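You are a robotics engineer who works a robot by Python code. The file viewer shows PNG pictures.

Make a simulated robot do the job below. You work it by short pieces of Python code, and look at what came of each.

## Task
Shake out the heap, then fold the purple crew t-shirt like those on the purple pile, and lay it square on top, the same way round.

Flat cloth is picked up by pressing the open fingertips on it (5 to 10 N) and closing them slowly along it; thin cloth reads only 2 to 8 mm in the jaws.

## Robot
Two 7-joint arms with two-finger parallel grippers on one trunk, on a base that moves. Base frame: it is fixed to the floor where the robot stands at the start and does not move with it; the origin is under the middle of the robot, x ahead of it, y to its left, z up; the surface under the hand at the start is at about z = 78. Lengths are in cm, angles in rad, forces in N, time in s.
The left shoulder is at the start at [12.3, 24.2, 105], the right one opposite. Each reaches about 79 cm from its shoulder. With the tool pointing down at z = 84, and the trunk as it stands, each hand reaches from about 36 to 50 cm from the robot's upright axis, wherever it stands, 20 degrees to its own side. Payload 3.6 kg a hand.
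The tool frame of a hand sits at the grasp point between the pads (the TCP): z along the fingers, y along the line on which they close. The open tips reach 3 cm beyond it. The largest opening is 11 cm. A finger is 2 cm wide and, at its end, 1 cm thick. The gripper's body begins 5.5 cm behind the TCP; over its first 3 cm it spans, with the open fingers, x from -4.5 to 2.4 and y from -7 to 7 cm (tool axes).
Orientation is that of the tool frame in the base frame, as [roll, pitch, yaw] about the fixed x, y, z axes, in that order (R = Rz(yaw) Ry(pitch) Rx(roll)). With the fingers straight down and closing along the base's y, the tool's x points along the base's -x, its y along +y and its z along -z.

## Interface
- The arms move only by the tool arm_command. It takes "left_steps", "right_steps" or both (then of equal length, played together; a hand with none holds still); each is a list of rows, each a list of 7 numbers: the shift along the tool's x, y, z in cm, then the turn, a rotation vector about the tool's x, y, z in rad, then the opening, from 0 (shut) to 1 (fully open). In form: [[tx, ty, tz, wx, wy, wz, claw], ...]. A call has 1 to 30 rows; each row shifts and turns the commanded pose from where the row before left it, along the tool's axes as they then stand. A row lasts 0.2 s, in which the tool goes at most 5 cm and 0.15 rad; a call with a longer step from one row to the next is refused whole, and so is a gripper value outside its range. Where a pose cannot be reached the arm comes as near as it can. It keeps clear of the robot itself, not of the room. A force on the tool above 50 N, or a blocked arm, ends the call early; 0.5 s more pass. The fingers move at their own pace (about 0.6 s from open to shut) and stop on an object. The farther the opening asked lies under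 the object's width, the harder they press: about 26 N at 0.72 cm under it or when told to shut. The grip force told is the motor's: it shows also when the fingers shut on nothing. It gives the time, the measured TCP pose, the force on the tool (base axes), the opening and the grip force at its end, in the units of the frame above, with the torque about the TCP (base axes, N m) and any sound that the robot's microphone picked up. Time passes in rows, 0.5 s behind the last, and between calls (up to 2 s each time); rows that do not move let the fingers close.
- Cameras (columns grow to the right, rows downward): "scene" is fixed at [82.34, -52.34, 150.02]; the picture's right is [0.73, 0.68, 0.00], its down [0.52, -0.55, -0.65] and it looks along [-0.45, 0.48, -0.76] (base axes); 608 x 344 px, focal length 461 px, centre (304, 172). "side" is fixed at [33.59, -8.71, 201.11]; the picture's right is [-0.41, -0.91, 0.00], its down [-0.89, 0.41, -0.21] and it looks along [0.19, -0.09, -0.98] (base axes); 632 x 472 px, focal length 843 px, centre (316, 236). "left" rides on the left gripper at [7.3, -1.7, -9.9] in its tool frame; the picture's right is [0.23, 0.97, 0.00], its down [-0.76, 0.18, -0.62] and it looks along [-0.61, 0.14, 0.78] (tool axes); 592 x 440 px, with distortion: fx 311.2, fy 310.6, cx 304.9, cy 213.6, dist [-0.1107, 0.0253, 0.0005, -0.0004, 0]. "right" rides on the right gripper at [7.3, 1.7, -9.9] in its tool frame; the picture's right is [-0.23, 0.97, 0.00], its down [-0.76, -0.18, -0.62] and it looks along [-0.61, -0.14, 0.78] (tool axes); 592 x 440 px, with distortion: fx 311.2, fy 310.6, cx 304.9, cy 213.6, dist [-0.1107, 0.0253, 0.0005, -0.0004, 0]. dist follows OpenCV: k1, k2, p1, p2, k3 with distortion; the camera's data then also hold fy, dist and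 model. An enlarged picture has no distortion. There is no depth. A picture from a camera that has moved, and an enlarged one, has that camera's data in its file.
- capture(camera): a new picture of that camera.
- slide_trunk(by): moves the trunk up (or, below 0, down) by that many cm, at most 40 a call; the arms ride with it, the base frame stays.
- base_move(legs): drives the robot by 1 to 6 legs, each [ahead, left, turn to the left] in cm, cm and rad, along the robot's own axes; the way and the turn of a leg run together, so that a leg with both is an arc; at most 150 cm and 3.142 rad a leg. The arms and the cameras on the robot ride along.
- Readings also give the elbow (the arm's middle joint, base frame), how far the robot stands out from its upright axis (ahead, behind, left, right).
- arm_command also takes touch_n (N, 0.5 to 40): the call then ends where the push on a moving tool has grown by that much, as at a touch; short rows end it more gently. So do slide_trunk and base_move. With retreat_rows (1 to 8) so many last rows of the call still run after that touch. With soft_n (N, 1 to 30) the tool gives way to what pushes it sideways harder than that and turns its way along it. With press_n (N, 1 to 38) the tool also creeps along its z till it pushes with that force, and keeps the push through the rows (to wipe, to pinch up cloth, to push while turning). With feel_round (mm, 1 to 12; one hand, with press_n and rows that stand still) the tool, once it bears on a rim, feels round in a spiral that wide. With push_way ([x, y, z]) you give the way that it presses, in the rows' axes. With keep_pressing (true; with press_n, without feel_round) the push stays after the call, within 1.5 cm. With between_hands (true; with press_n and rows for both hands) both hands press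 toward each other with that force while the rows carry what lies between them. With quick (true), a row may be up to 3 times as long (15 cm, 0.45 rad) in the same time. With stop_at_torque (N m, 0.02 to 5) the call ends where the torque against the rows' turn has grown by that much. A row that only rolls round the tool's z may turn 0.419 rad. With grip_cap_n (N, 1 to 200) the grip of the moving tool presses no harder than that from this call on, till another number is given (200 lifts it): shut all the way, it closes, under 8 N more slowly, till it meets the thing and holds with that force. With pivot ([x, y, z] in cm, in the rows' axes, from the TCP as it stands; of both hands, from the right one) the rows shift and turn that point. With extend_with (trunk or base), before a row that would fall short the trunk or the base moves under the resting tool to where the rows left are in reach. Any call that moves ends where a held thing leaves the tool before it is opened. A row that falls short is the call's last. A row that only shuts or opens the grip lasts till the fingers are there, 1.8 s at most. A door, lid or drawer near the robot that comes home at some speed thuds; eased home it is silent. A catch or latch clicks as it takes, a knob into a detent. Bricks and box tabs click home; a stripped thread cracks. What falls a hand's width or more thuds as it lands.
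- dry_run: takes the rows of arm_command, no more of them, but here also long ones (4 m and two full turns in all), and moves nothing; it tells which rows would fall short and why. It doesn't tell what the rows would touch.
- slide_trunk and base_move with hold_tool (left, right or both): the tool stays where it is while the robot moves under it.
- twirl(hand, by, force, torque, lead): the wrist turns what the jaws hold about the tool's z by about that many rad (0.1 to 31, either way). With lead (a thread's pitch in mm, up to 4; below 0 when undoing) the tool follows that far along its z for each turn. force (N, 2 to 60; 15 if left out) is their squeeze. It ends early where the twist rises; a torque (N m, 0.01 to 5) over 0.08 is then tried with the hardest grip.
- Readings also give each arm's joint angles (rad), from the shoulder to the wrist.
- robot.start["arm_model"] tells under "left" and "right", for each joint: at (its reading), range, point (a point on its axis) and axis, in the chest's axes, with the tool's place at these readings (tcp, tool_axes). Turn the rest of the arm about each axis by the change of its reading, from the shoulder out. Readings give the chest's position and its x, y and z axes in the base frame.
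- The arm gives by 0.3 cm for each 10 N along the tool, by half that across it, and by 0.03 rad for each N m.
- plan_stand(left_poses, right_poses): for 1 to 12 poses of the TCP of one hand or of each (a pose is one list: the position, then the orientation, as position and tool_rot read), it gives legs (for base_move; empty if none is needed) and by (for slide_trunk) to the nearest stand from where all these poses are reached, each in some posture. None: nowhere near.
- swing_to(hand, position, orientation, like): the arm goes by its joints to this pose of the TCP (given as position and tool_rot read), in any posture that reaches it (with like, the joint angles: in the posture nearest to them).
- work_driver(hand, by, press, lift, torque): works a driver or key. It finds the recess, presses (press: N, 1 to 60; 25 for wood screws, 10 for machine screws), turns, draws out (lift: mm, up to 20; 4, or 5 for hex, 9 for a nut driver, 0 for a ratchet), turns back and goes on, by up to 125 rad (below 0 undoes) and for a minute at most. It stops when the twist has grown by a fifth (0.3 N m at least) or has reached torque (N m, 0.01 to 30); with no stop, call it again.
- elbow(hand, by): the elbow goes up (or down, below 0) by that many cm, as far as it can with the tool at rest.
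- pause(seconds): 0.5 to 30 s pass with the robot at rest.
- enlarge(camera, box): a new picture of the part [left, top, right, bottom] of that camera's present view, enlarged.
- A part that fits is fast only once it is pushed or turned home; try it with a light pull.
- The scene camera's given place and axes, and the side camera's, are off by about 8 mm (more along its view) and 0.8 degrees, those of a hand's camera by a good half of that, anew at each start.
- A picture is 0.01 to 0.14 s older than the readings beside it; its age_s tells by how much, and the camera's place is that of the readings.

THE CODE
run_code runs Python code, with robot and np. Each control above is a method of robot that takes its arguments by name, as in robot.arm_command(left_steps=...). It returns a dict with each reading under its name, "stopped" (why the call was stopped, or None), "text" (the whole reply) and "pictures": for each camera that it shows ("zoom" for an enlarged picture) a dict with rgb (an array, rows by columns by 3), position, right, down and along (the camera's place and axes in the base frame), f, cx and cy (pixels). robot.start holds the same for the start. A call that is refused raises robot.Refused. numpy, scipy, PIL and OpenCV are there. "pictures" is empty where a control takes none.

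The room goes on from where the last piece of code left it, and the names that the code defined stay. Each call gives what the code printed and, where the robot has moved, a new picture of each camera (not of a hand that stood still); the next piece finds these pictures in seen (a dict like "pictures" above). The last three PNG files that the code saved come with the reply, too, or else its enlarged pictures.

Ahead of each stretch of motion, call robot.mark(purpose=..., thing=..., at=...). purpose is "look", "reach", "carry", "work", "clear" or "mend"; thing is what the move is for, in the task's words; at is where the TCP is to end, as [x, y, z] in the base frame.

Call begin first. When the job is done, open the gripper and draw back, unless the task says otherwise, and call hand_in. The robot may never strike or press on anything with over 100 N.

Request:
begin()

```text
The code runs in /workdir/runs/start0.
clock: 0.0
left_position: [40.93, 3.06, 106.12]
left_tool_rot: [-3.131, -0.002, -3.142]
left_ft_force: [0.0, 0.0, 0.0]
left_moment: [0.0, 0.0, 0.0]
left_gripper_width: 10.99
left_grip_force: 0.0
left_joint angles: [2.616, 0.33, -1.724, 1.854, 2.841, -1.789, 1.995]
left_elbow: [34.79, 31.58, 125.48]
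right_position: [44.37, -36.39, 102.09]
right_tool_rot: [-3.137, 0.002, -3.134]
right_ft_force: [0.0, 0.0, 0.0]
right_moment: [0.0, 0.0, 0.0]
right_gripper_width: 10.99
right_grip_force: 0.1
right_joint angles: [2.789, 1.22, -2.119, 1.983, 2.744, -2.203, 1.485]
right_elbow: [21.29, -52.61, 114.51]
trunk travel left (down, up): [-16.9, 59.4]
robot x, y, heading: [0.11, 0.16, -0.001]
stands out: [49.0, 27.0, 38.0, 60.0]
chest position: [10.44, -0.02, 105.58]
chest axes: [[0.9573, 0.0, -0.2891], [0.0, 1.0, 0.0002], [0.2891, -0.0002, 0.9573]]
at 0 s; pictures: scene, right, left, side
```

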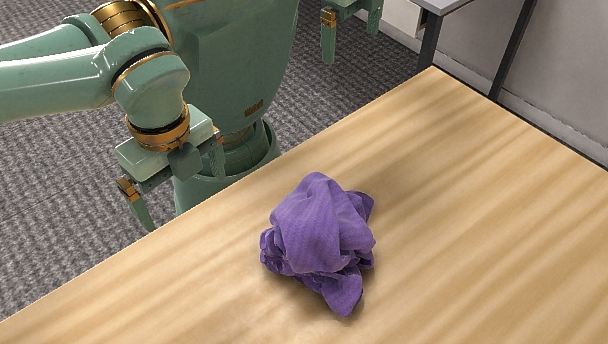

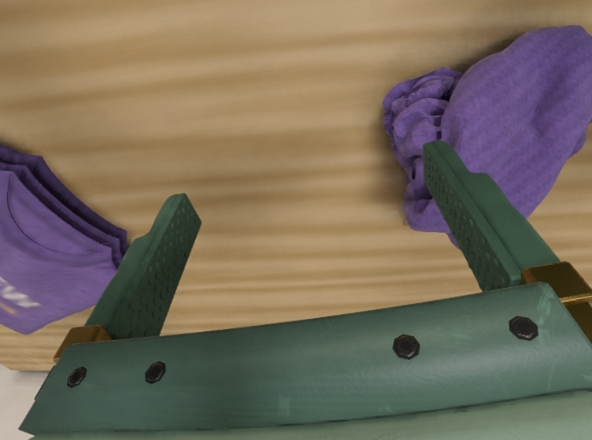

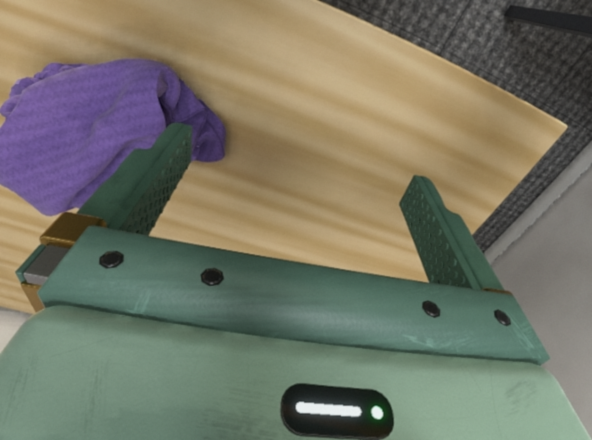

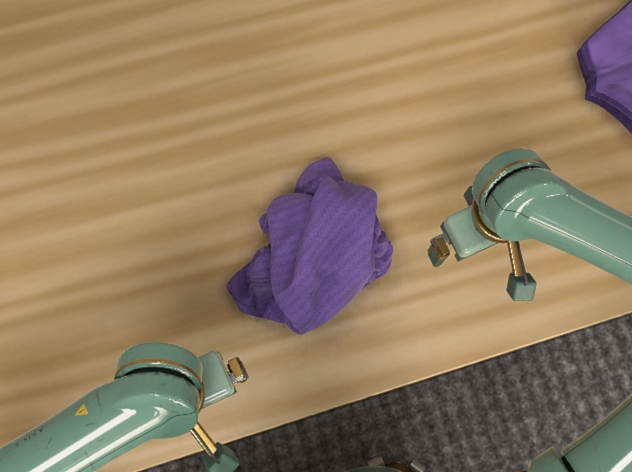

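```python
import numpy as np, cv2, json
from PIL import Image
print(robot.start.keys())
print(robot.start['text'])
print(json.dumps(robot.start['arm_model'],default=str))
for k,p in robot.start['pictures'].items():
    print(k,{a:(b if a!='rgb' else b.shape) for a,b in p.items()})
z=robot.enlarge(camera='side',box=[200,130,420,350])
print(z['pictures'].keys())
z2=robot.enlarge(camera='scene',box=[230,150,410,330])
z3=robot.enlarge(camera='right',box=[0,120,200,360])
```

```text
dict_keys(['stopped', 'text', 'clock', 'left_position', 'left_tool_rot', 'left_ft_force', 'left_moment', 'left_gripper_width', 'left_grip_force', 'left_joint angles', 'left_elbow', 'right_position', 'right_tool_rot', 'right_ft_force', 'right_moment', 'right_gripper_width', 'right_grip_force', 'right_joint angles', 'right_elbow', 'trunk travel left (down, up)', 'robot x, y, heading', 'stands out', 'chest position', 'chest axes', 'pictures', 'arm_model'])
clock: 0.0
left_position: [40.93, 3.06, 106.12]
left_tool_rot: [-3.131, -0.002, -3.142]
left_ft_force: [0.0, 0.0, 0.0]
left_moment: [0.0, 0.0, 0.0]
left_gripper_width: 10.99
left_grip_force: 0.0
left_joint angles: [2.616, 0.33, -1.724, 1.854, 2.841, -1.789, 1.995]
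left_elbow: [34.79, 31.58, 125.48]
right_position: [44.37, -36.39, 102.09]
right_tool_rot: [-3.137, 0.002, -3.134]
right_ft_force: [0.0, 0.0, 0.0]
right_moment: [0.0, 0.0, 0.0]
right_gripper_width: 10.99
right_grip_force: 0.1
right_joint angles: [2.789, 1.22, -2.119, 1.983, 2.744, -2.203, 1.485]
right_elbow: [21.29, -52.61, 114.51]
trunk travel left (down, up): [-16.9, 59.4]
robot x, y, heading: [0.11, 0.16, -0.001]
stands out: [49.0, 27.0, 38.0, 60.0]
chest position: [10.44, -0.02, 105.58]
chest axes: [[0.9573, 0.0, -0.2891], [0.0, 1.0, 0.0002], [0.2891, -0.0002, 0.9573]]
{"left": {"at": [2.61572, 0.33057, -1.72491, 1.85319, 2.84122, -1.78966, 1.99474], "range": [[-1.15192, 2.96706], [-0.40143, 2.56563], [-2.56563, 2.56563], [0.03491, 2.51327], [-2.86234, 2.86234], [-2.86234, 2.86234], [-3.00197, 3.00197]], "point": [[1.93, 17.38, 0.01], [1.93, 24.19, 0.01], [6.37, 27.23, 7.67], [17.59, 31.59, 26.12], [20.53, 22.63, 28.25], [23.47, 3.28, 27.56], [25.05, 3.23, 22.3]], "axis": [[0.0, -1.0, 0.0001], [-0.8652, 0.0001, 0.5015], [-0.4744, -0.3246, -0.8183], [0.8299, 0.1451, -0.5387], [-0.1498, 0.9881, 0.0353], [-0.8991, 0.3611, 0.2475], [-0.2885, 0.0105, 0.9574]], "slides": [false, false, false, false, false, false, false], "tcp": [28.95, 3.08, 9.37], "tool_axes": [[-0.9575, -0.0005, -0.2885], [0.0025, 0.9999, -0.0102], [0.2885, -0.0105, -0.9574]]}, "right": {"at": [2.78973, 1.22068, -2.11883, 1.98269, 2.74348, -2.2033, 1.48562], "range": [[-1.15192, 2.96706], [-0.40143, 2.56563], [-2.56563, 2.56563], [0.03491, 2.51327], [-2.86234, 2.86234], [-2.86234, 2.86234], [-3.00197, 3.00197]], "point": [[1.93, -17.35, 0.02], [1.93, -24.16, 0.02], [3.03, -32.95, 3.03], [7.84, -52.61, 11.74], [15.07, -48.84, 16.92], [27.88, -36.22, 24.69], [29.48, -36.26, 19.43]], "axis": [[0.0, -1.0, 0.0001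], [0.939, -0.0001, -0.344], [0.1179, -0.9393, 0.3221], [-0.633, 0.1788, 0.7532], [0.6539, 0.6443, 0.3966], [0.9714, -0.0701, -0.2267], [0.2912, -0.0063, -0.9567]], "slides": [false, false, false, false, false, false, false], "tcp": [33.41, -36.34, 6.52], "tool_axes": [[-0.9567, -0.0078, -0.2911], [-0.0056, 1.0, -0.0083], [0.2912, -0.0063, -0.9567]]}}
scene {'position': array([ 82.34, -52.34, 150.02]), 'right': array([0.7299, 0.6835, 0.    ]), 'down': array([ 0.5182, -0.5534, -0.6521]), 'along': array([-0.4457,  0.476 , -0.7582]), 'f': 460.6, 'cx': 304.0, 'cy': 172.0, 'age_s': 0.043, 'rgb': (344, 608, 3)}
right {'position': array([ 37.  , -34.62, 111.97]), 'right': array([ 0.2199,  0.9756, -0.0049]), 'down': array([ 0.7613, -0.1685,  0.6261]), 'along': array([ 0.6099, -0.1413, -0.7798]), 'f': 311.2, 'cx': 304.9, 'cy': 213.6, 'fy': 310.6, 'dist': array([-0.1107,  0.0253,  0.0005, -0.0004,  0.    ]), 'model': 'radial', 'age_s': 0.029, 'rgb': (440, 592, 3)}
left {'position': array([ 33.62,   1.49, 116.07]), 'right': array([-0.2274,  0.9738, -0.0093]), 'down': array([0.7616, 0.1838, 0.6214]), 'along': array([ 0.6069,  0.1342, -0.7834]), 'f': 311.2, 'cx': 304.9, 'cy': 213.6, 'fy': 310.6, 'dist': array([-0.1107,  0.0253,  0.0005, -0.0004,  0.    ]), 'model': 'radial', 'age_s': 0.02, 'rgb': (440, 592, 3)}
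side {'position': array([ 33.59,  -8.71, 201.11]), 'right': array([-0.4148, -0.9099,  0.    ]), 'down': array([-0.8901,  0.4058, -0.2072]), 'along': array([ 0.1885, -0.086 , -0.9783]), 'f': 843.0, 'cx': 316.0, 'cy': 236.0, 'age_s': 0.03, 'rgb': (472, 632, 3)}
dict_keys(['zoom'])
at 0 s; pictures: 002_zoom.png, 003_zoom.png, 004_zoom.png
```

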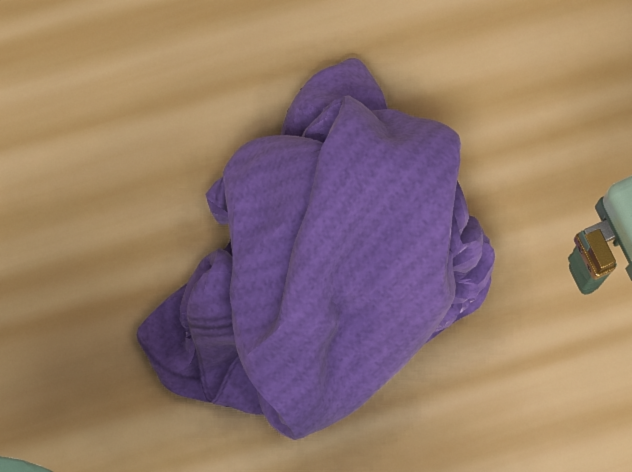

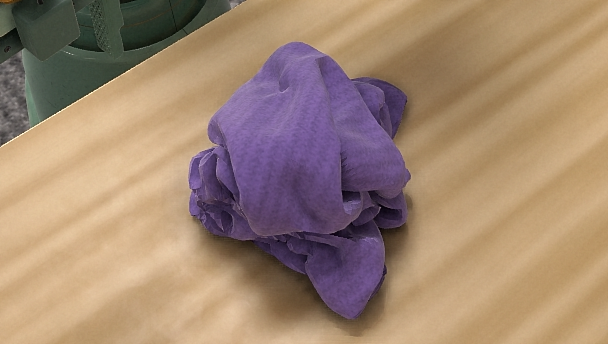

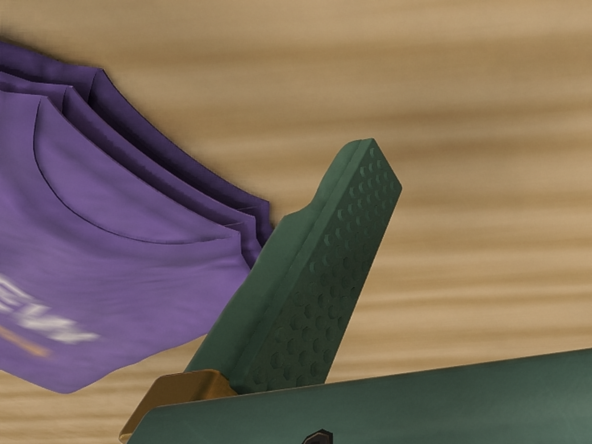

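```python
from scipy.spatial.transform import Rotation as Rot
def ray(p,u,v):
    x=(u-p['cx'])/p['f']; y=(v-p['cy'])/p.get('fy',p['f'])
    if p.get('dist') is not None:
        K=np.array([[p['f'],0,p['cx']],[0,p.get('fy',p['f']),p['cy']],[0,0,1.]])
        x,y=cv2.undistortPointsIter(np.array([[[u,v]]],float),K,np.array(p['dist'],float),None,None,(3,100,1e-9))[0,0]
    d=np.array(p['right'])*x+np.array(p['down'])*y+np.array(p['along'])
    return np.array(p['position'],float),d/np.linalg.norm(d)
def px2(p,u,v,z=78.):
    o,d=ray(p,u,v); return o+d*(z-o[2])/d[2]
def proj(p,P):
    P=np.asarray(P,float); d=P-np.array(p['position'])
    Z=d@np.array(p['along']); x=d@np.array(p['right'])/Z; y=d@np.array(p['down'])/Z
    bad=Z<=0
    if p.get('dist') is not None:
        k1,k2,p1,p2,k3=p['dist']; r2=x*x+y*y; bad=bad|(r2>2.5)
        s=1+k1*r2+k2*r2**2+k3*r2**3
        x,y=x*s+2*p1*x*y+p2*(r2+2*x*x), y*s+p1*(r2+2*y*y)+2*p2*x*y
    u=p['cx']+p['f']*x; v=p['cy']+p.get('fy',p['f'])*y
    return np.where(bad,-1e4,u),np.where(bad,-1e4,v)
def tri(obs):
    A=np.zeros((3,3));b=np.zeros(3);rs=[]
    for p,u,v in obs:
        o,d=ray(p,u,v);M=np.eye(3)-np.outer(d,d);A+=M;b+=M@o;rs.append((o,M))
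    X=np.linalg.solve(A,b); return X,[np.linalg.norm(M@(X-o)) for o,M in rs]
def top(p,xr=(20,110),yr=(-110,50),z=78.,s=6,grid=10,name=None):
    # picture: up=+x, left=+y
    xs=xr[1]-np.arange(int((xr[1]-xr[0])*s))/s; ys=yr[1]-np.arange(int((yr[1]-yr[0])*s))/s
    X,Y=np.meshgrid(xs,ys,indexing='ij'); P=np.stack([X,Y,np.full_like(X,z)],-1)
    u,v=proj(p,P); im=cv2.remap(np.ascontiguousarray(p['rgb']),u.astype('f4'),v.astype('f4'),cv2.INTER_CUBIC)
    if grid:
        ov=im.copy()
        for x in np.arange(np.ceil(xr[0]/grid)*grid,xr[1]+.1,grid):
            r=int(round((xr[1]-x)*s)); cv2.line(ov,(0,r),(im.shape[1],r),(255,255,255),1)
        for y in np.arange(np.ceil(yr[0]/grid)*grid,yr[1]+.1,grid):
            c=int(round((yr[1]-y)*s)); cv2.line(ov,(c,0),(c,im.shape[0]),(255,255,255),1)
        im=cv2.addWeighted(ov,.3,im,.7,0)
        for x in np.arange(np.ceil(xr[0]/grid)*grid,xr[1]+.1,grid):
            cv2.putText(im,'%d'%x,(2,int((xr[1]-x)*s)-2),0,.4,(0,255,255),1)
        for y in np.arange(np.ceil(yr[0]/grid)*grid,yr[1]+.1,grid):
            cv2.putText(im,'%d'%y,(int((yr[1]-y)*s)+2,12),0,.4,(0,255,255),1)
    if name: Image.fromarray(im).save(name)
    return im
S0=robot.start['pictures']
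top(S0['side'],name='t_side.png');top(S0['right'],name='t_right.png');top(S0['scene'],name='t_scene.png')
print(px2(S0['scene'],433,66),px2(S0['scene'],0,322),px2(S0['scene'],608,172))
print(px2(S0['side'],632,312),px2(S0['side'],140,472))
print(px2(S0['left'],566,127),px2(S0['left'],320,0),px2(S0['left'],480,250),px2(S0['left'],5,308))
print(px2(S0['right'],5,371))
print(tri([(S0['side'],300,334),(S0['scene'],316,172)]))
print(tri([(S0['side'],328,157),(S0['scene'],347,317)]))
```

```text
[39.64251261 41.78529428 78.        ] [ 26.04255384 -63.86669479  78.        ] [85.76340437 35.72500883 78.        ]
[ 27.7573141 -56.9292177  78.       ] [36.66867268 17.13688803 78.        ]
[40.1115082  39.08456344 78.        ] [34.92509392  3.0575181  78.        ] [63.85577657 40.20088587 78.        ] [108.17879813 -55.39653013  78.        ]
[ 102.0925546  -138.97049628   78.        ]
(array([ 45.02958779, -10.56778684,  84.84704217]), [np.float64(0.9231871353414258), np.float64(0.9231871353414252)])
(array([ 66.95259563, -25.96642032,  80.65357336]), [np.float64(0.07221648169663408), np.float64(0.07221648169664177)])
at 0 s; pictures: t_side.png, t_right.png, t_scene.png
```

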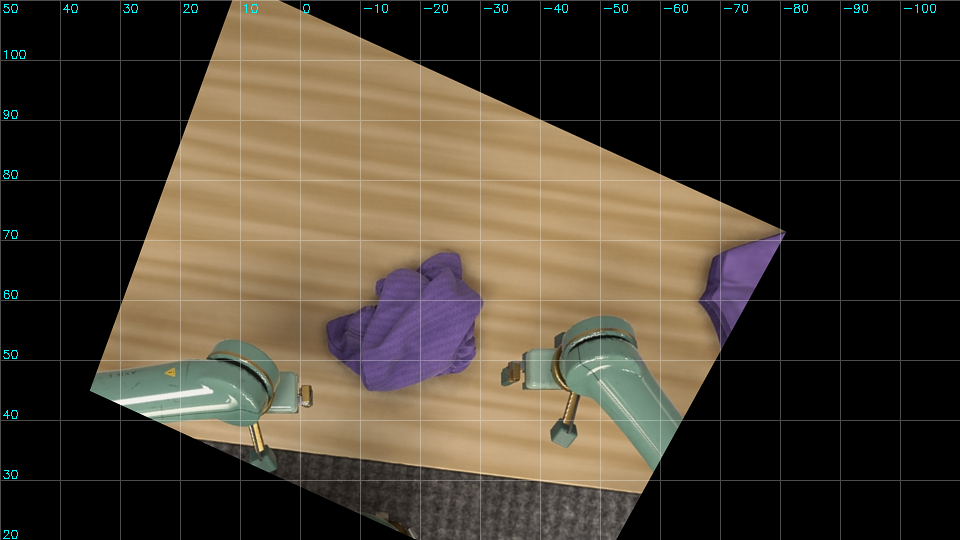

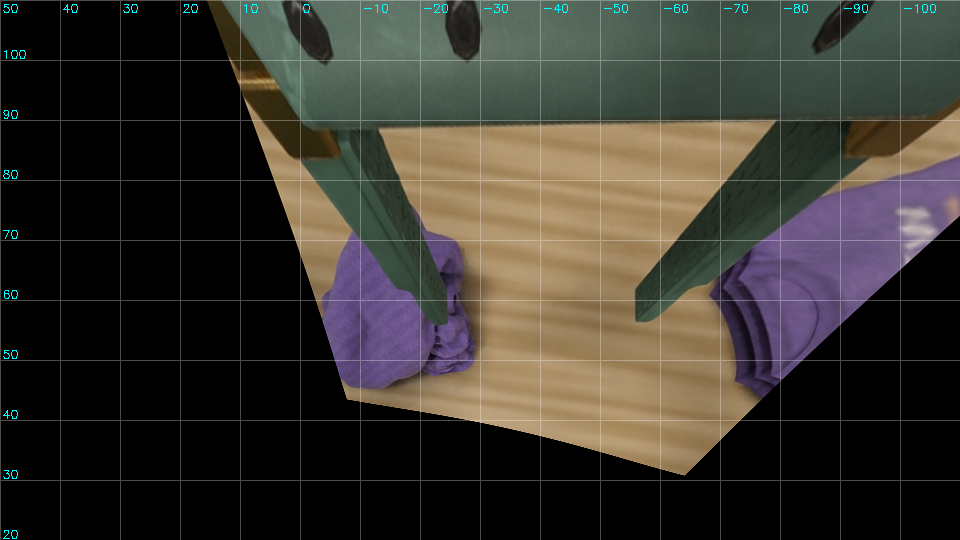

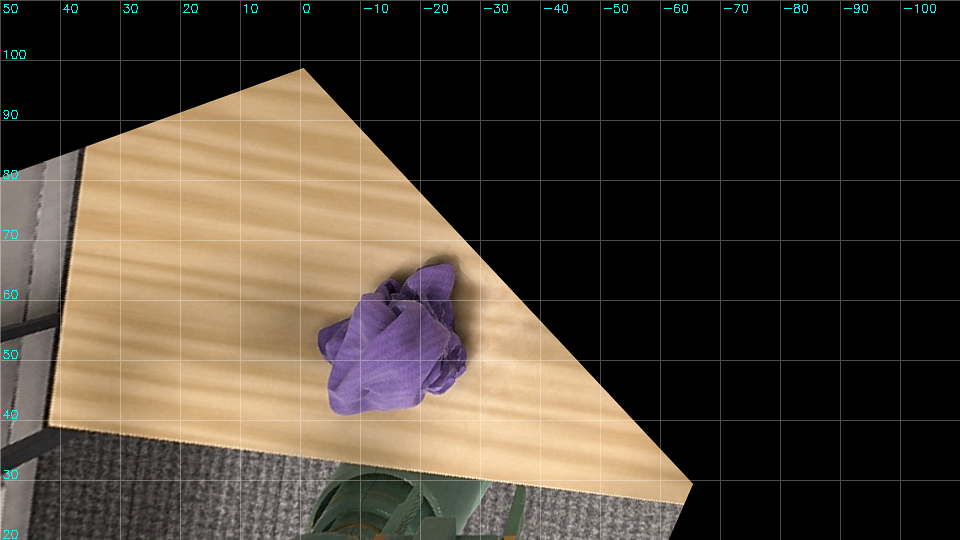

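```python
ST=dict(robot.start)
def upd(r):
    for k,v in r.items():
        if k not in('pictures','text'): ST[k]=v
    return r
def pose(h): return np.array(ST[h+'_position'],float),Rot.from_euler('xyz',ST[h+'_tool_rot'])
RD=Rot.from_matrix(np.diag([-1.,1,-1]))
def down(yaw=0,tilt=0,roll=0):
    # yaw about base z (deg); tilt>0: fingers lean toward the yawed 'ahead'; roll>0: fingers lean toward yawed left
    return Rot.from_euler('z',yaw,degrees=True)*Rot.from_euler('x',roll,degrees=True)*Rot.from_euler('y',-tilt,degrees=True)*RD
def rows_from(h,poses,start=None):
    p,R=start if start else pose(h); rows=[]
    for q,Q,c in poses:
        t=R.inv().apply(np.array(q)-p); w=(R.inv()*Q).as_rotvec()
        rows.append([*map(float,t),*map(float,w),float(np.clip(c,0,1))]); p,R=np.array(q,float),Q
    return rows
def seg(p0,R0,c0,p1,R1,c1,n,ease=True):
    out=[];w=(R0.inv()*R1).as_rotvec()
    for i in range(1,n+1):
        s=i/n
        if ease and n>3: s=.5*s+.5*(.5-.5*np.cos(np.pi*s))
        out.append((p0+(np.array(p1)-p0)*s,R0*Rot.from_rotvec(w*s),c0+(c1-c0)*s))
    return out
def nneed(p0,R0,p1,R1,v=4.,w=.14):
    return max(1,int(np.ceil(1.29*max(np.linalg.norm(np.array(p1)-p0)/v,(R0.inv()*R1).magnitude()/w))))
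CL={'left':1.,'right':1.}
def plan(L=None,R=None,v=4.,ease=True):
    # L,R: lists of (pos,rot,claw[,n]) of equal length; None keeps the former value
    W={h:w for h,w in(('left',L),('right',R)) if w is not None}
    cur={h:(*pose(h),CL[h]) for h in W}; out={h:[] for h in W}
    for i in range(len(next(iter(W.values())))):
        tg={};n=0
        for h in W:
            w=W[h][i]; c=cur[h]
            tg[h]=(c[0] if w[0] is None else np.array(w[0],float),c[1] if w[1] is None else w[1],c[2] if w[2] is None else w[2])
            n=max(n,w[3] if len(w)>3 else nneed(c[0],c[1],tg[h][0],tg[h][1],v))
        for h in W:
            out[h]+=seg(*cur[h],*tg[h],n,ease); cur[h]=tg[h]
    return {h+'_steps':rows_from(h,out[h]) for h in W}
def show(r):
    s='t=%.1f stop=%s'%(r['clock'],r['stopped'])
    for h in('left','right'):
        if h+'_position' in r:
            s+='\n %s p=%s rot=%s F=%s w=%s g=%s q=%s'%(h,r[h+'_position'],r[h+'_tool_rot'],r[h+'_ft_force'],r[h+'_gripper_width'],r[h+'_grip_force'],r[h+'_joint angles'])
    s+='\n base %s chest %s trunk %s'%(r.get('robot x, y, heading'),r.get('chest position'),r.get('trunk travel left (down, up)'))
    ex=[l for l in r['text'].split('\n') if not l.startswith(('clock','left_','right_','trunk travel','robot x','stands out','chest '))]
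    print(s,*ex,sep='\n ')
def run(rows,**kw):
    n=len(next(iter(rows.values())))
    for i in range(0,n,30):
        r=upd(robot.arm_command(**{k:v[i:i+30] for k,v in rows.items()},**kw))
        for k,v in rows.items(): CL[k[:-6]]=v[i:i+30][-1][6]
        if r['stopped']: break
    show(r); return r
def go(L=None,R=None,v=4.,ease=True,**kw): return run(plan(L,R,v,ease),**kw)
def dry(L=None,R=None):
    W={h:w for h,w in(('left',L),('right',R)) if w is not None}
    rows={h+'_steps':rows_from(h,[(w[0],w[1],1) for w in W[h]]) for h in W}
    r=robot.dry_run(**rows); print(r['text']); return r
r=dry(R=[([42,-66,118],down(-25))])
print(r.keys())
r=dry(R=[([65,-30,80],down(0))])
r=dry(R=[([75,-30,80],down(0,30))])
def P6(p,R): return [*map(float,p),*map(float,R.as_euler('xyz'))]
print(robot.plan_stand(right_poses=[P6([75,-30,80],down())])['text'])
```

```text
right hand would fall short: row 1 (row 1: joint 1, 5 at its end (1 is at the shoulder); short by 27.1 cm and 0.349 rad; another posture of the arm reaches the last pose; with extend_with the robot looks for a place from which the rows are in reach)
dict_keys(['stopped', 'text', 'right hand would fall short', 'pictures'])
every row is in reach
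every row is in reach
legs: [[15.0, 0.0, 0.0]]
by: 0.0
at 0 s; pictures: scene, side
```

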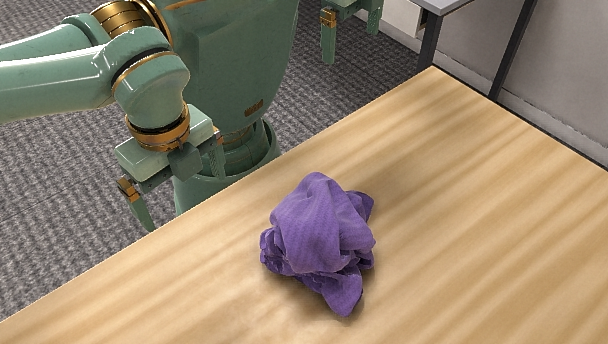

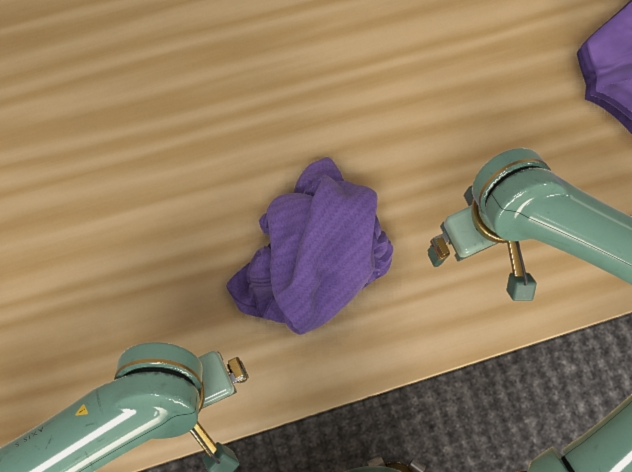

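```python
AM=robot.start['arm_model']
def chest(): return np.array(ST['chest position'],float),np.array(ST['chest axes'],float).T
def fk(h,q,ch=None,full=False):
    m=AM[h]; R=np.eye(3); t=np.zeros(3); pts=[];axs=[]
    for i in range(7):
        a=np.array(m['axis'][i]);a=a/np.linalg.norm(a);p=np.array(m['point'][i])
        pts.append(R@p+t);axs.append(R@a)
        Ri=cv2.Rodrigues(a*(q[i]-m['at'][i]))[0]
        t=t+R@(p-Ri@p);R=R@Ri
    c,C=ch if ch else chest()
    P=c+C@(R@np.array(m['tcp'])+t); RR=C@R@np.array(m['tool_axes']).T
    if full: return P,RR,[c+C@x for x in pts],[C@x for x in axs]
    return P,RR
for h in('left','right'):
    P,RR,pts,axs=fk(h,ST[h+'_joint angles'],full=True); print(P,Rot.from_matrix(RR).as_euler('xyz'),np.round(pts,1))
def ik(h,p,R,q0=None,ch=None,it=60):
    m=AM[h];lo,hi=np.array(m['range']).T; lo=lo+.03;hi=hi-.03
    q=np.array(q0 if q0 is not None else ST[h+'_joint angles'],float);Rm=R.as_matrix()
    for k in range(it):
        P,RR,pts,axs=fk(h,q,ch,True)
        e=np.r_[(np.array(p)-P)/20,cv2.Rodrigues(Rm@RR.T)[0].ravel()]
        if np.linalg.norm(e)<2e-3:break
        J=np.array([np.r_[np.cross(a,P-x)/20,a] for a,x in zip(axs,pts)]).T
        free=np.ones(7)
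        for _ in range(3):
            Jf=J*free; dq=Jf.T@np.linalg.solve(Jf@Jf.T+.003*np.eye(6),e)
            b=((q>=hi-1e-6)&(dq>0))|((q<=lo+1e-6)&(dq<0))
            if not b.any():break
            free[b]=0
        dq*=min(1,.3/max(1e-9,np.abs(dq).max())); q=np.clip(q+dq,lo,hi)
    return q,np.linalg.norm(e[:3])*20,np.linalg.norm(e[3:])
for p,R in [([45,-60,112],down(-30,10)),([45,-65,110],down(-20,10)),([48,-62,115],down(-35,15)),([45,-70,112],down(-20,0)),([45,-70,112],down(0,10)),([45,-75,110],down(-10,10))]:
    print(p,np.round(ik('right',p,R)[0],2),ik('right',p,R)[1:]); dry(R=[(p,R)])
```

```text
[ 40.82076754   3.02670722 106.18717405] [-3.13108148e+00 -1.86808559e-04  3.14104286e+00] [[ 12.3  17.4 105. ]
 [ 12.3  24.2 105. ]
 [ 18.8  27.2 111.1]
 [ 34.8  31.5 125.5]
 [ 38.2  22.6 126.7]
 [ 40.8   3.2 125.2]
 [ 40.8   3.2 119.7]]
[ 44.29892865 -36.33420567 102.13074155] [-3.13542209e+00  8.49286231e-04 -3.13262332e+00] [[ 12.3 -17.4 105. ]
 [ 12.3 -24.2 105. ]
 [ 14.2 -33.  107.6]
 [ 21.4 -52.6 114.6]
 [ 29.8 -48.8 117.4]
 [ 44.3 -36.2 121.1]
 [ 44.3 -36.3 115.6]]
[45, -60, 112] [ 2.87  1.3  -1.97  1.25  2.75 -2.76  1.6 ] (np.float64(0.018636962724580507), np.float64(0.00025486233777261176))
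every row is in reach
[45, -65, 110] [ 2.78  1.3  -1.92  1.05  2.55 -2.6   1.09] (np.float64(0.0038545169225500503), np.float64(7.658342165347053e-05))
every row is in reach
[48, -62, 115] [ 2.78  1.17 -1.87  1.03  2.51 -2.59  1.42] (np.float64(0.0031225888738198896), np.float64(2.275105270111949e-05))
every row is in reach
[45, -70, 112] [ 2.47  0.91 -1.    0.19  1.81 -2.83  0.72] (np.float64(0.9735120561952741), np.float64(0.04262937054793212))
right hand would fall short: row 1 (row 1: joint 1, 5 at its end (1 is at the shoulder); short by 21.9 cm and 0.227 rad; no clear posture reaches the last pose from here; it does with the base 0.0 cm ahead and -10.0 to the left; it does with the tool turned by [-0.175, -0.489, 0.0] rad about the base axes; with extend_with the robot looks for a place from which the rows are in reach)
[45, -70, 112] [ 2.63  1.01 -1.79  0.31  2.4  -2.54  0.25] (np.float64(0.017179007124784536), np.float64(0.0006280927598791379))
every row is in reach
[45, -75, 110] [ 2.37  1.06 -0.71  0.36  1.42 -2.54  0.24] (np.float64(2.2564429695142207), np.float64(0.09237401627097155))
right hand would fall short: row 1 (row 1: the arm is stretched; short by 3.2 cm and 0.017 rad; no clear posture reaches the last pose from here; it does with the base 0.0 cm ahead and -10.0 to the left; it does with the tool turned by [-0.506, 0.087, -0.087] rad about the base axes; with extend_with the robot looks for a place from which the rows are in reach)
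at 0 s; pictures: scene, side
```

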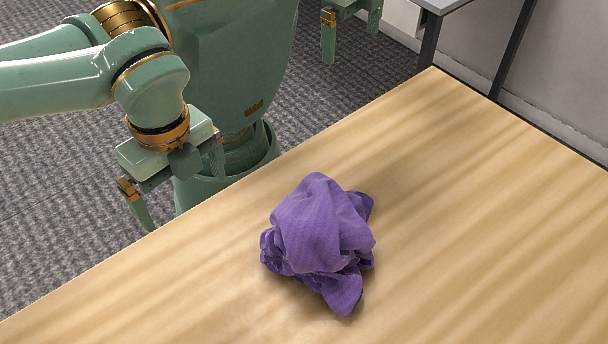

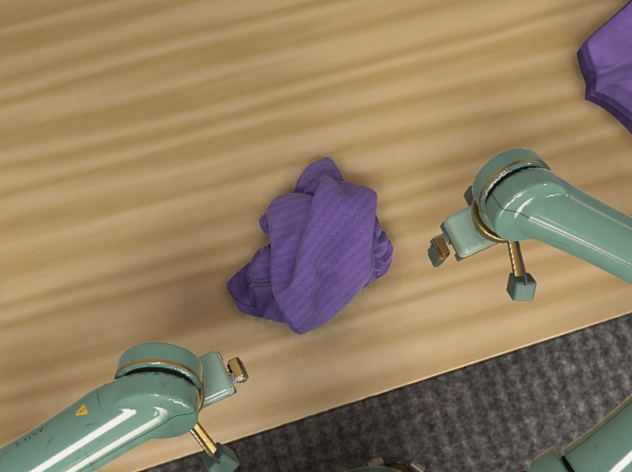

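```python
def camof(h,p,R):
    s=1 if h=='right' else -1
    c0=S0[h];p0=np.array(robot.start[h+'_position']);R0=Rot.from_euler('xyz',robot.start[h+'_tool_rot'])
    D=R*R0.inv(); c={k:v for k,v in c0.items() if k!='rgb'}
    c['position']=np.array(p)+D.apply(c0['position']-p0)
    for k in('right','down','along'): c[k]=D.apply(c0[k])
    return c
pc=np.array([(68,-68,80),(40,-76,80),(48,-112,80),(76,-104,80)],float)
for p,R in [([50,-68,113],down(-45,20)),([50,-72,113],down(-40,25)),([52,-72,113],down(-55,25)),([48,-74,112],down(-30,22))]:
    c=camof('right',p,R);print(p,np.round(c['position']),np.round(proj(c,pc)).T.tolist(),np.round(ik('right',p,R)[0],2)); dry(R=[(p,R)])
```

```text
[50, -68, 113] [ 44. -59. 120.] [[401.0, 30.0], [162.0, -34.0], [162.0, 175.0], [304.0, 191.0]] [ 2.71  1.13 -1.94  0.81  2.18 -2.23  1.14]
every row is in reach
[50, -72, 113] [ 43. -64. 119.] [[415.0, -11.0], [152.0, -125.0], [140.0, 137.0], [293.0, 161.0]] [ 2.69  1.11 -1.92  0.65  2.06 -2.03  0.8 ]
every row is in reach
[52, -72, 113] [ 47. -62. 119.] [[425.0, -62.0], [137.0, -94.0], [187.0, 151.0], [336.0, 151.0]] [ 2.61  0.97 -1.97  0.47  2.03 -1.98  0.98]
every row is in reach
[48, -74, 112] [ 40. -67. 118.] [[420.0, 31.0], [195.0, -125.0], [119.0, 135.0], [275.0, 178.0]] [ 2.64  1.04 -1.89  0.35  2.14 -2.05  0.44]
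every row is in reach
at 0 s; pictures: scene, side
```

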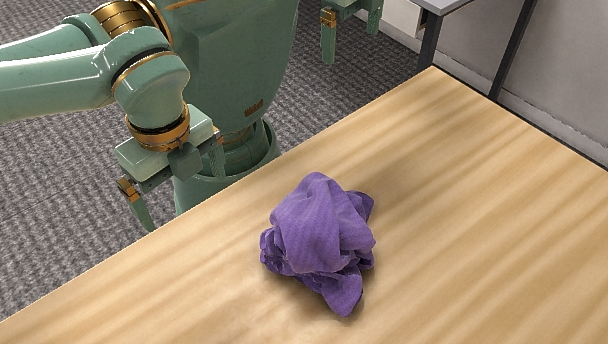

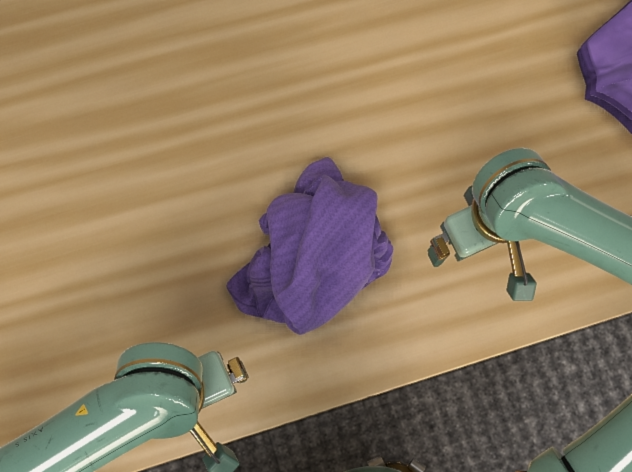

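```python
p,R=[48,-63,112],down(-52,12)
c=camof('right',p,R);print(np.round(proj(c,pc)).T.tolist(),np.round(ik('right',p,R)[0],2))
d=dry(R=[(p,R)])
if 'every row' in d['text']:
    robot.mark(purpose='look',thing='purple pile',at=p)
    r=go(R=[(p,R,1)])
    PILE1=r['pictures']['right']
    top(PILE1,xr=(25,95),yr=(-125,-55),z=81,s=12,grid=5,name='pile.png')
```

```text
[[405.0, 95.0], [195.0, 67.0], [201.0, 233.0], [333.0, 241.0]] [ 2.78  1.18 -1.99  1.03  2.49 -2.53  1.65]
every row is in reach
t=2.5 stop=None
 left p=[40.93, 3.07, 106.12] rot=[-3.131, -0.002, -3.142] F=[0.1, 0.2, -0.3] w=10.99 g=0.0 q=[2.618, 0.33, -1.724, 1.854, 2.843, -1.791, 1.995]
 right p=[48.01, -62.96, 112.02] rot=[-3.14, 0.204, 2.236] F=[0.1, 0.6, -0.5] w=10.99 g=0.1 q=[2.749, 1.182, -1.941, 1.028, 2.503, -2.578, 1.677]
 base [0.11, 0.16, -0.001] chest [10.47, -0.02, 105.54] trunk [-16.9, 59.4]
 right joints allow a turn about the tool's z of: [1.396, -4.887]
Traceback (most recent call last):
  File "code6", line 8, in <module>
    PILE1=r['pictures']['right']
          ~~~~~~~~~~~~~^^^^^^^^^
KeyError: 'right'
at 2 s; pictures: scene, right, side
```

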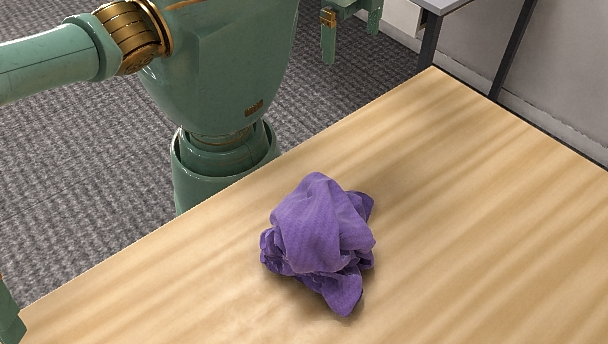

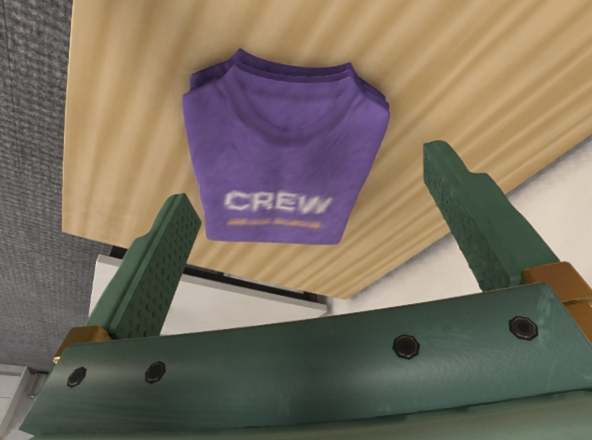

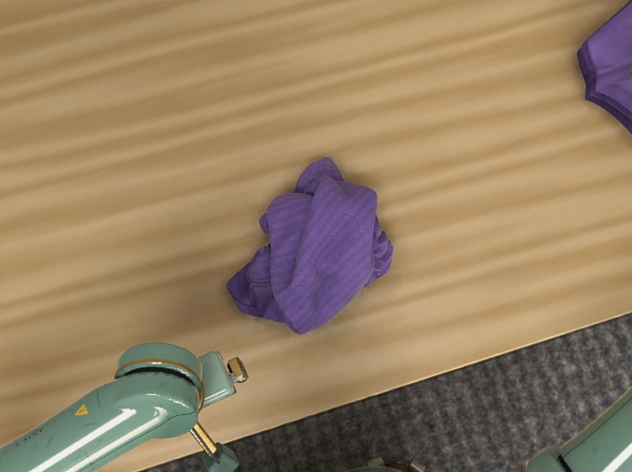

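```python
PILE1=seen['right']
z=robot.enlarge(camera='right',box=[150,30,430,260]); PILE1z=z['pictures']['zoom']
print({k:v for k,v in PILE1z.items() if k!='rgb'})
Image.fromarray(PILE1z['rgb']).resize((PILE1z['rgb'].shape[1]*2,PILE1z['rgb'].shape[0]*2),Image.LANCZOS).save('pz.png')
top(PILE1z,xr=(25,95),yr=(-125,-55),z=81,s=12,grid=5,name='pile.png')
z=robot.enlarge(camera='side',box=[530,0,632,140]); PILEs=z['pictures']['zoom'];Image.fromarray(PILEs['rgb']).save('ps.png')
for uv in[(62,232),(345,298),(72,0),(592,135)]:print(px2(PILE1,*uv))
```

```text
{'position': array([ 43.67, -54.63, 120.21]), 'right': array([0.9035, 0.426 , 0.0463]), 'down': array([ 0.242 , -0.5964,  0.7653]), 'along': array([ 0.3536, -0.6803, -0.6421]), 'f': 565.3, 'cx': 325.7, 'cy': 357.1, 'age_s': 0.036}
[  18.00704815 -126.2365682    78.        ]
[  96.92778131 -132.74067191   78.        ]
[ 24.25070073 -73.90590698  78.        ]
[106.56302415 -58.80491048  78.        ]
at 2 s; pictures: pz.png, pile.png, ps.png
```

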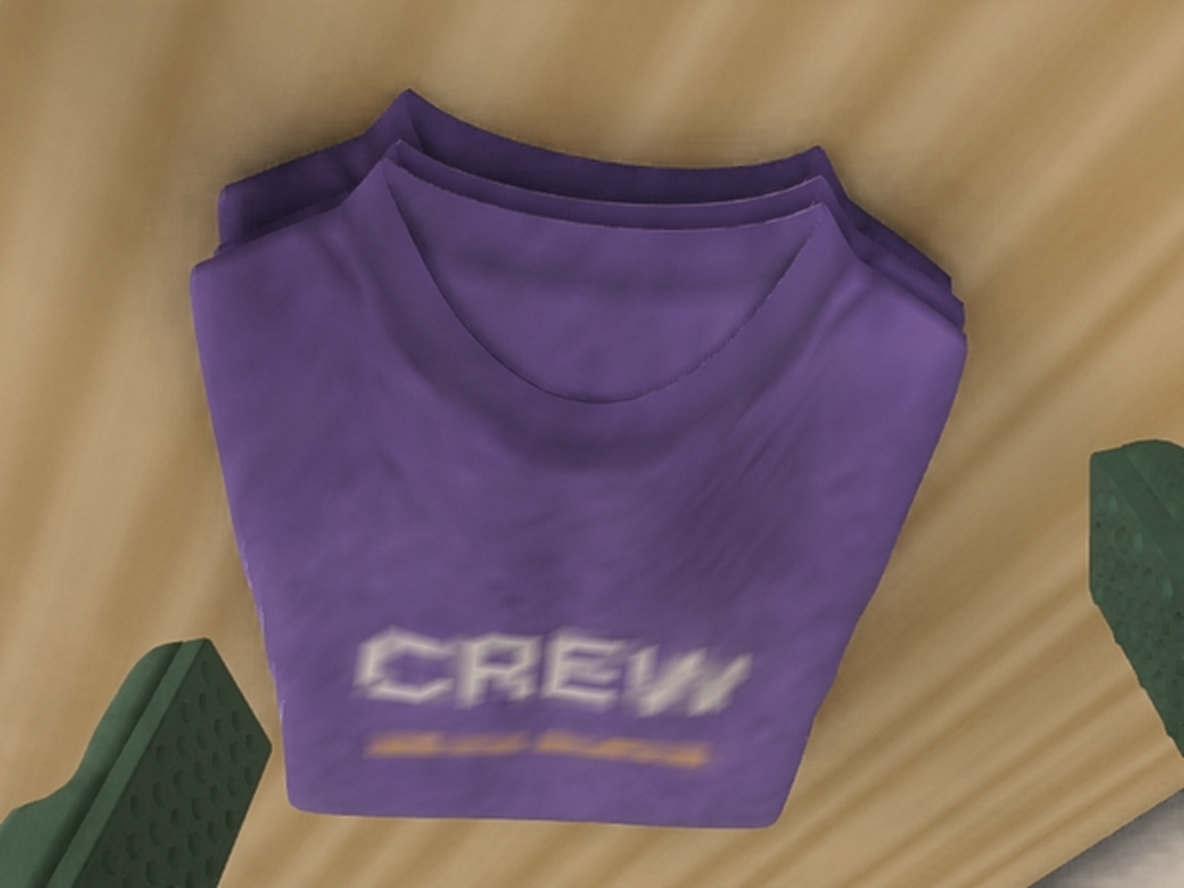

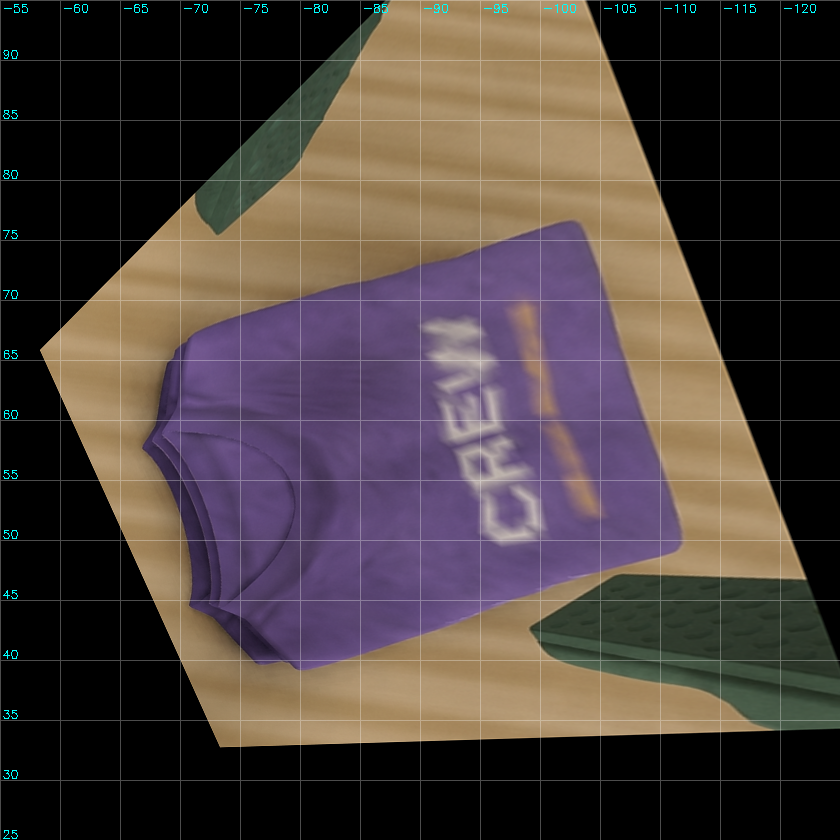

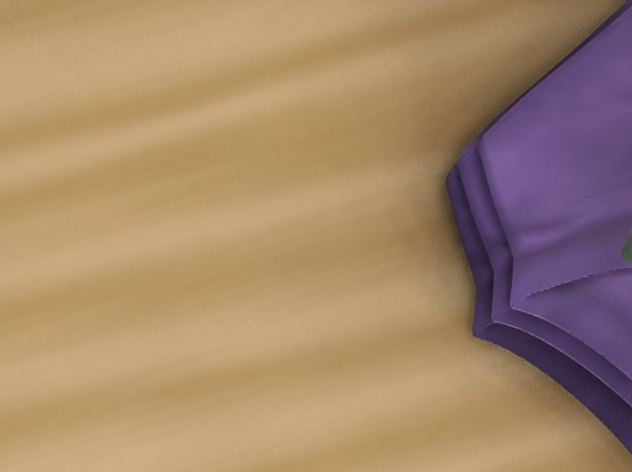

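```python
Z3=z3['pictures']['zoom']
for nm,a,b in[('topL',(47,97),(385,160)),('topR',(240,232),(822,203)),('botL',(104,69),(408,90)),('botR',(269,202),(820,147)),('far R',(66,393),(775,825))]:
    print(nm,tri([(Z3,*a),(PILE1z,b[0]/2,b[1]/2)]))
print(tri([(PILEs,511,305),(PILE1z,411,101.5)]),tri([(PILEs,473,335),(PILE1z,410,73.5)]))
for zz in(81,82,83,84):
    C=np.array([px2(PILE1z,u/2,v/2,zz) for u,v in[(192,268),(968,340),(778,828),(290,810),(385,160),(822,203)]])
    print(zz,np.round(C[:,:2],1).tolist(),[round(np.linalg.norm(C[i]-C[j]),1) for i,j in[(0,1),(1,2),(2,3),(3,0),(4,5)]], np.linalg.norm((C[4]+C[5]-C[2]-C[3])/2))
z=robot.enlarge(camera='side',box=[220,220,320,340]);z=robot.enlarge(camera='left',box=[0,30,260,230]);z=robot.enlarge(camera='scene',box=[250,220,390,325])
```

```text
topL (array([ 45.22013212, -71.74002084,  83.49353743]), [np.float64(0.8197373958236279), np.float64(0.8197373958236234)])
topR (array([ 58.84609062, -67.39480048,  83.12926711]), [np.float64(0.8419038865581173), np.float64(0.8419038865581303)])
botL (array([ 45.43255496, -71.07088387,  79.48037666]), [np.float64(0.8589493023657396), np.float64(0.8589493023657547)])
botR (array([ 59.18265131, -67.04374505,  79.31307595]), [np.float64(0.8387465598007431), np.float64(0.8387465598007344)])
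far R (array([ 74.77785526, -98.28944966,  84.58520084]), [np.float64(0.9095883476596278), np.float64(0.909588347659657)])
(array([ 61.21900303, -70.5498047 ,  74.46421633]), [np.float64(0.26557800975572343), np.float64(0.265578009755731)]) (array([ 61.47700792, -70.03217246,  70.34497954]), [np.float64(0.18054294439137025), np.float64(0.18054294439136664)])
81 [[39.2, -79.8], [67.1, -70.8], [77.2, -103.1], [49.3, -112.0], [44.5, -73.3], [58.9, -68.5]] [np.float64(29.3), np.float64(33.9), np.float64(29.3), np.float64(33.8), np.float64(15.1)] 38.51176174296446
82 [[39.3, -79.2], [66.5, -70.4], [76.4, -101.9], [49.2, -110.6], [44.5, -72.8], [58.5, -68.1]] [np.float64(28.5), np.float64(33.0), np.float64(28.5), np.float64(32.9), np.float64(14.8)] 37.529569400629214
83 [[39.5, -78.5], [65.9, -70.0], [75.5, -100.7], [49.0, -109.1], [44.5, -72.3], [58.1, -67.8]] [np.float64(27.8), np.float64(32.2), np.float64(27.8), np.float64(32.1), np.float64(14.4)] 36.54737705829399
84 [[39.6, -77.9], [65.3, -69.6], [74.7, -99.4], [48.9, -107.7], [44.4, -71.8], [57.7, -67.4]] [np.float64(27.0), np.float64(31.3), np.float64(27.1), np.float64(31.2), np.float64(14.0)] 35.565184715958765
at 2 s; pictures: 027_zoom.png, 028_zoom.png, 029_zoom.png
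```

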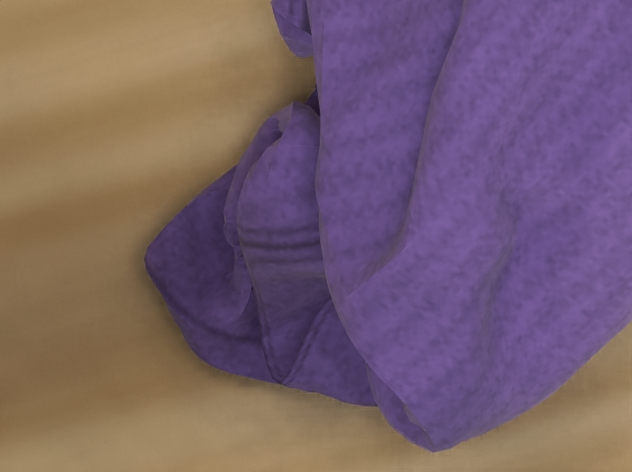

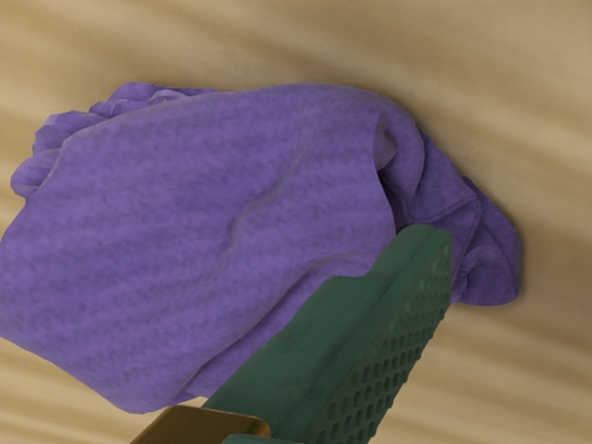

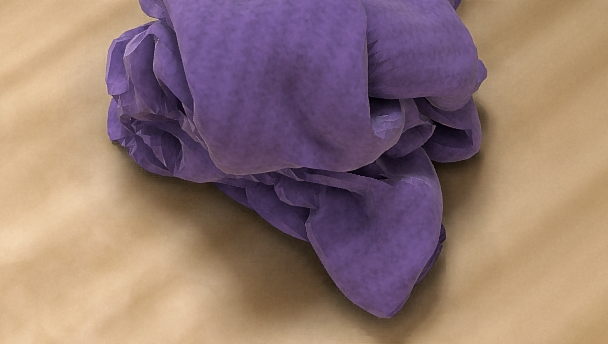

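```python
def zoom(cam,box,name=None,k=1,gain=None):
    z=robot.enlarge(camera=cam,box=[int(b) for b in box])['pictures']['zoom']
    if name:
        im=z['rgb']
        if gain:
            lab=cv2.cvtColor(im,cv2.COLOR_RGB2LAB); lab[...,0]=cv2.createCLAHE(gain,(4,4)).apply(lab[...,0]); im=cv2.cvtColor(lab,cv2.COLOR_LAB2RGB)
        im=cv2.resize(im,None,fx=k,fy=k,interpolation=cv2.INTER_CUBIC); Image.fromarray(im).save(name)
        z=dict(z); z['rgb']=im; z['f']*=k; z['cx']=(z['cx']+.5)*k-.5; z['cy']=(z['cy']+.5)*k-.5
        if 'fy' in z: z['fy']*=k
    return z
A=zoom('side',[215,245,305,325],'a.png',1.6,3)
B=zoom('left',[140,60,240,170],'b.png',1.6,3)
C=zoom('side',[330,200,410,300],'c.png',1.6,3)
sc=S0['scene']
for uv in[(500,95),(608,152),(428,62),(497,100),(380,32),(418,52)]: print(uv,px2(sc,*uv,0))
```

```text
(500, 95) [ 31.09978016 146.24997969   0.        ]
(608, 152) [ 85.12284857 143.15776936   0.        ]
(428, 62) [-10.52986517 144.9181704    0.        ]
(497, 100) [ 31.85164922 141.71695276   0.        ]
(380, 32) [-46.99285251 150.45347573   0.        ]
(418, 52) [-19.67463773 148.94490656   0.        ]
at 2 s; pictures: a.png, b.png, c.png
```

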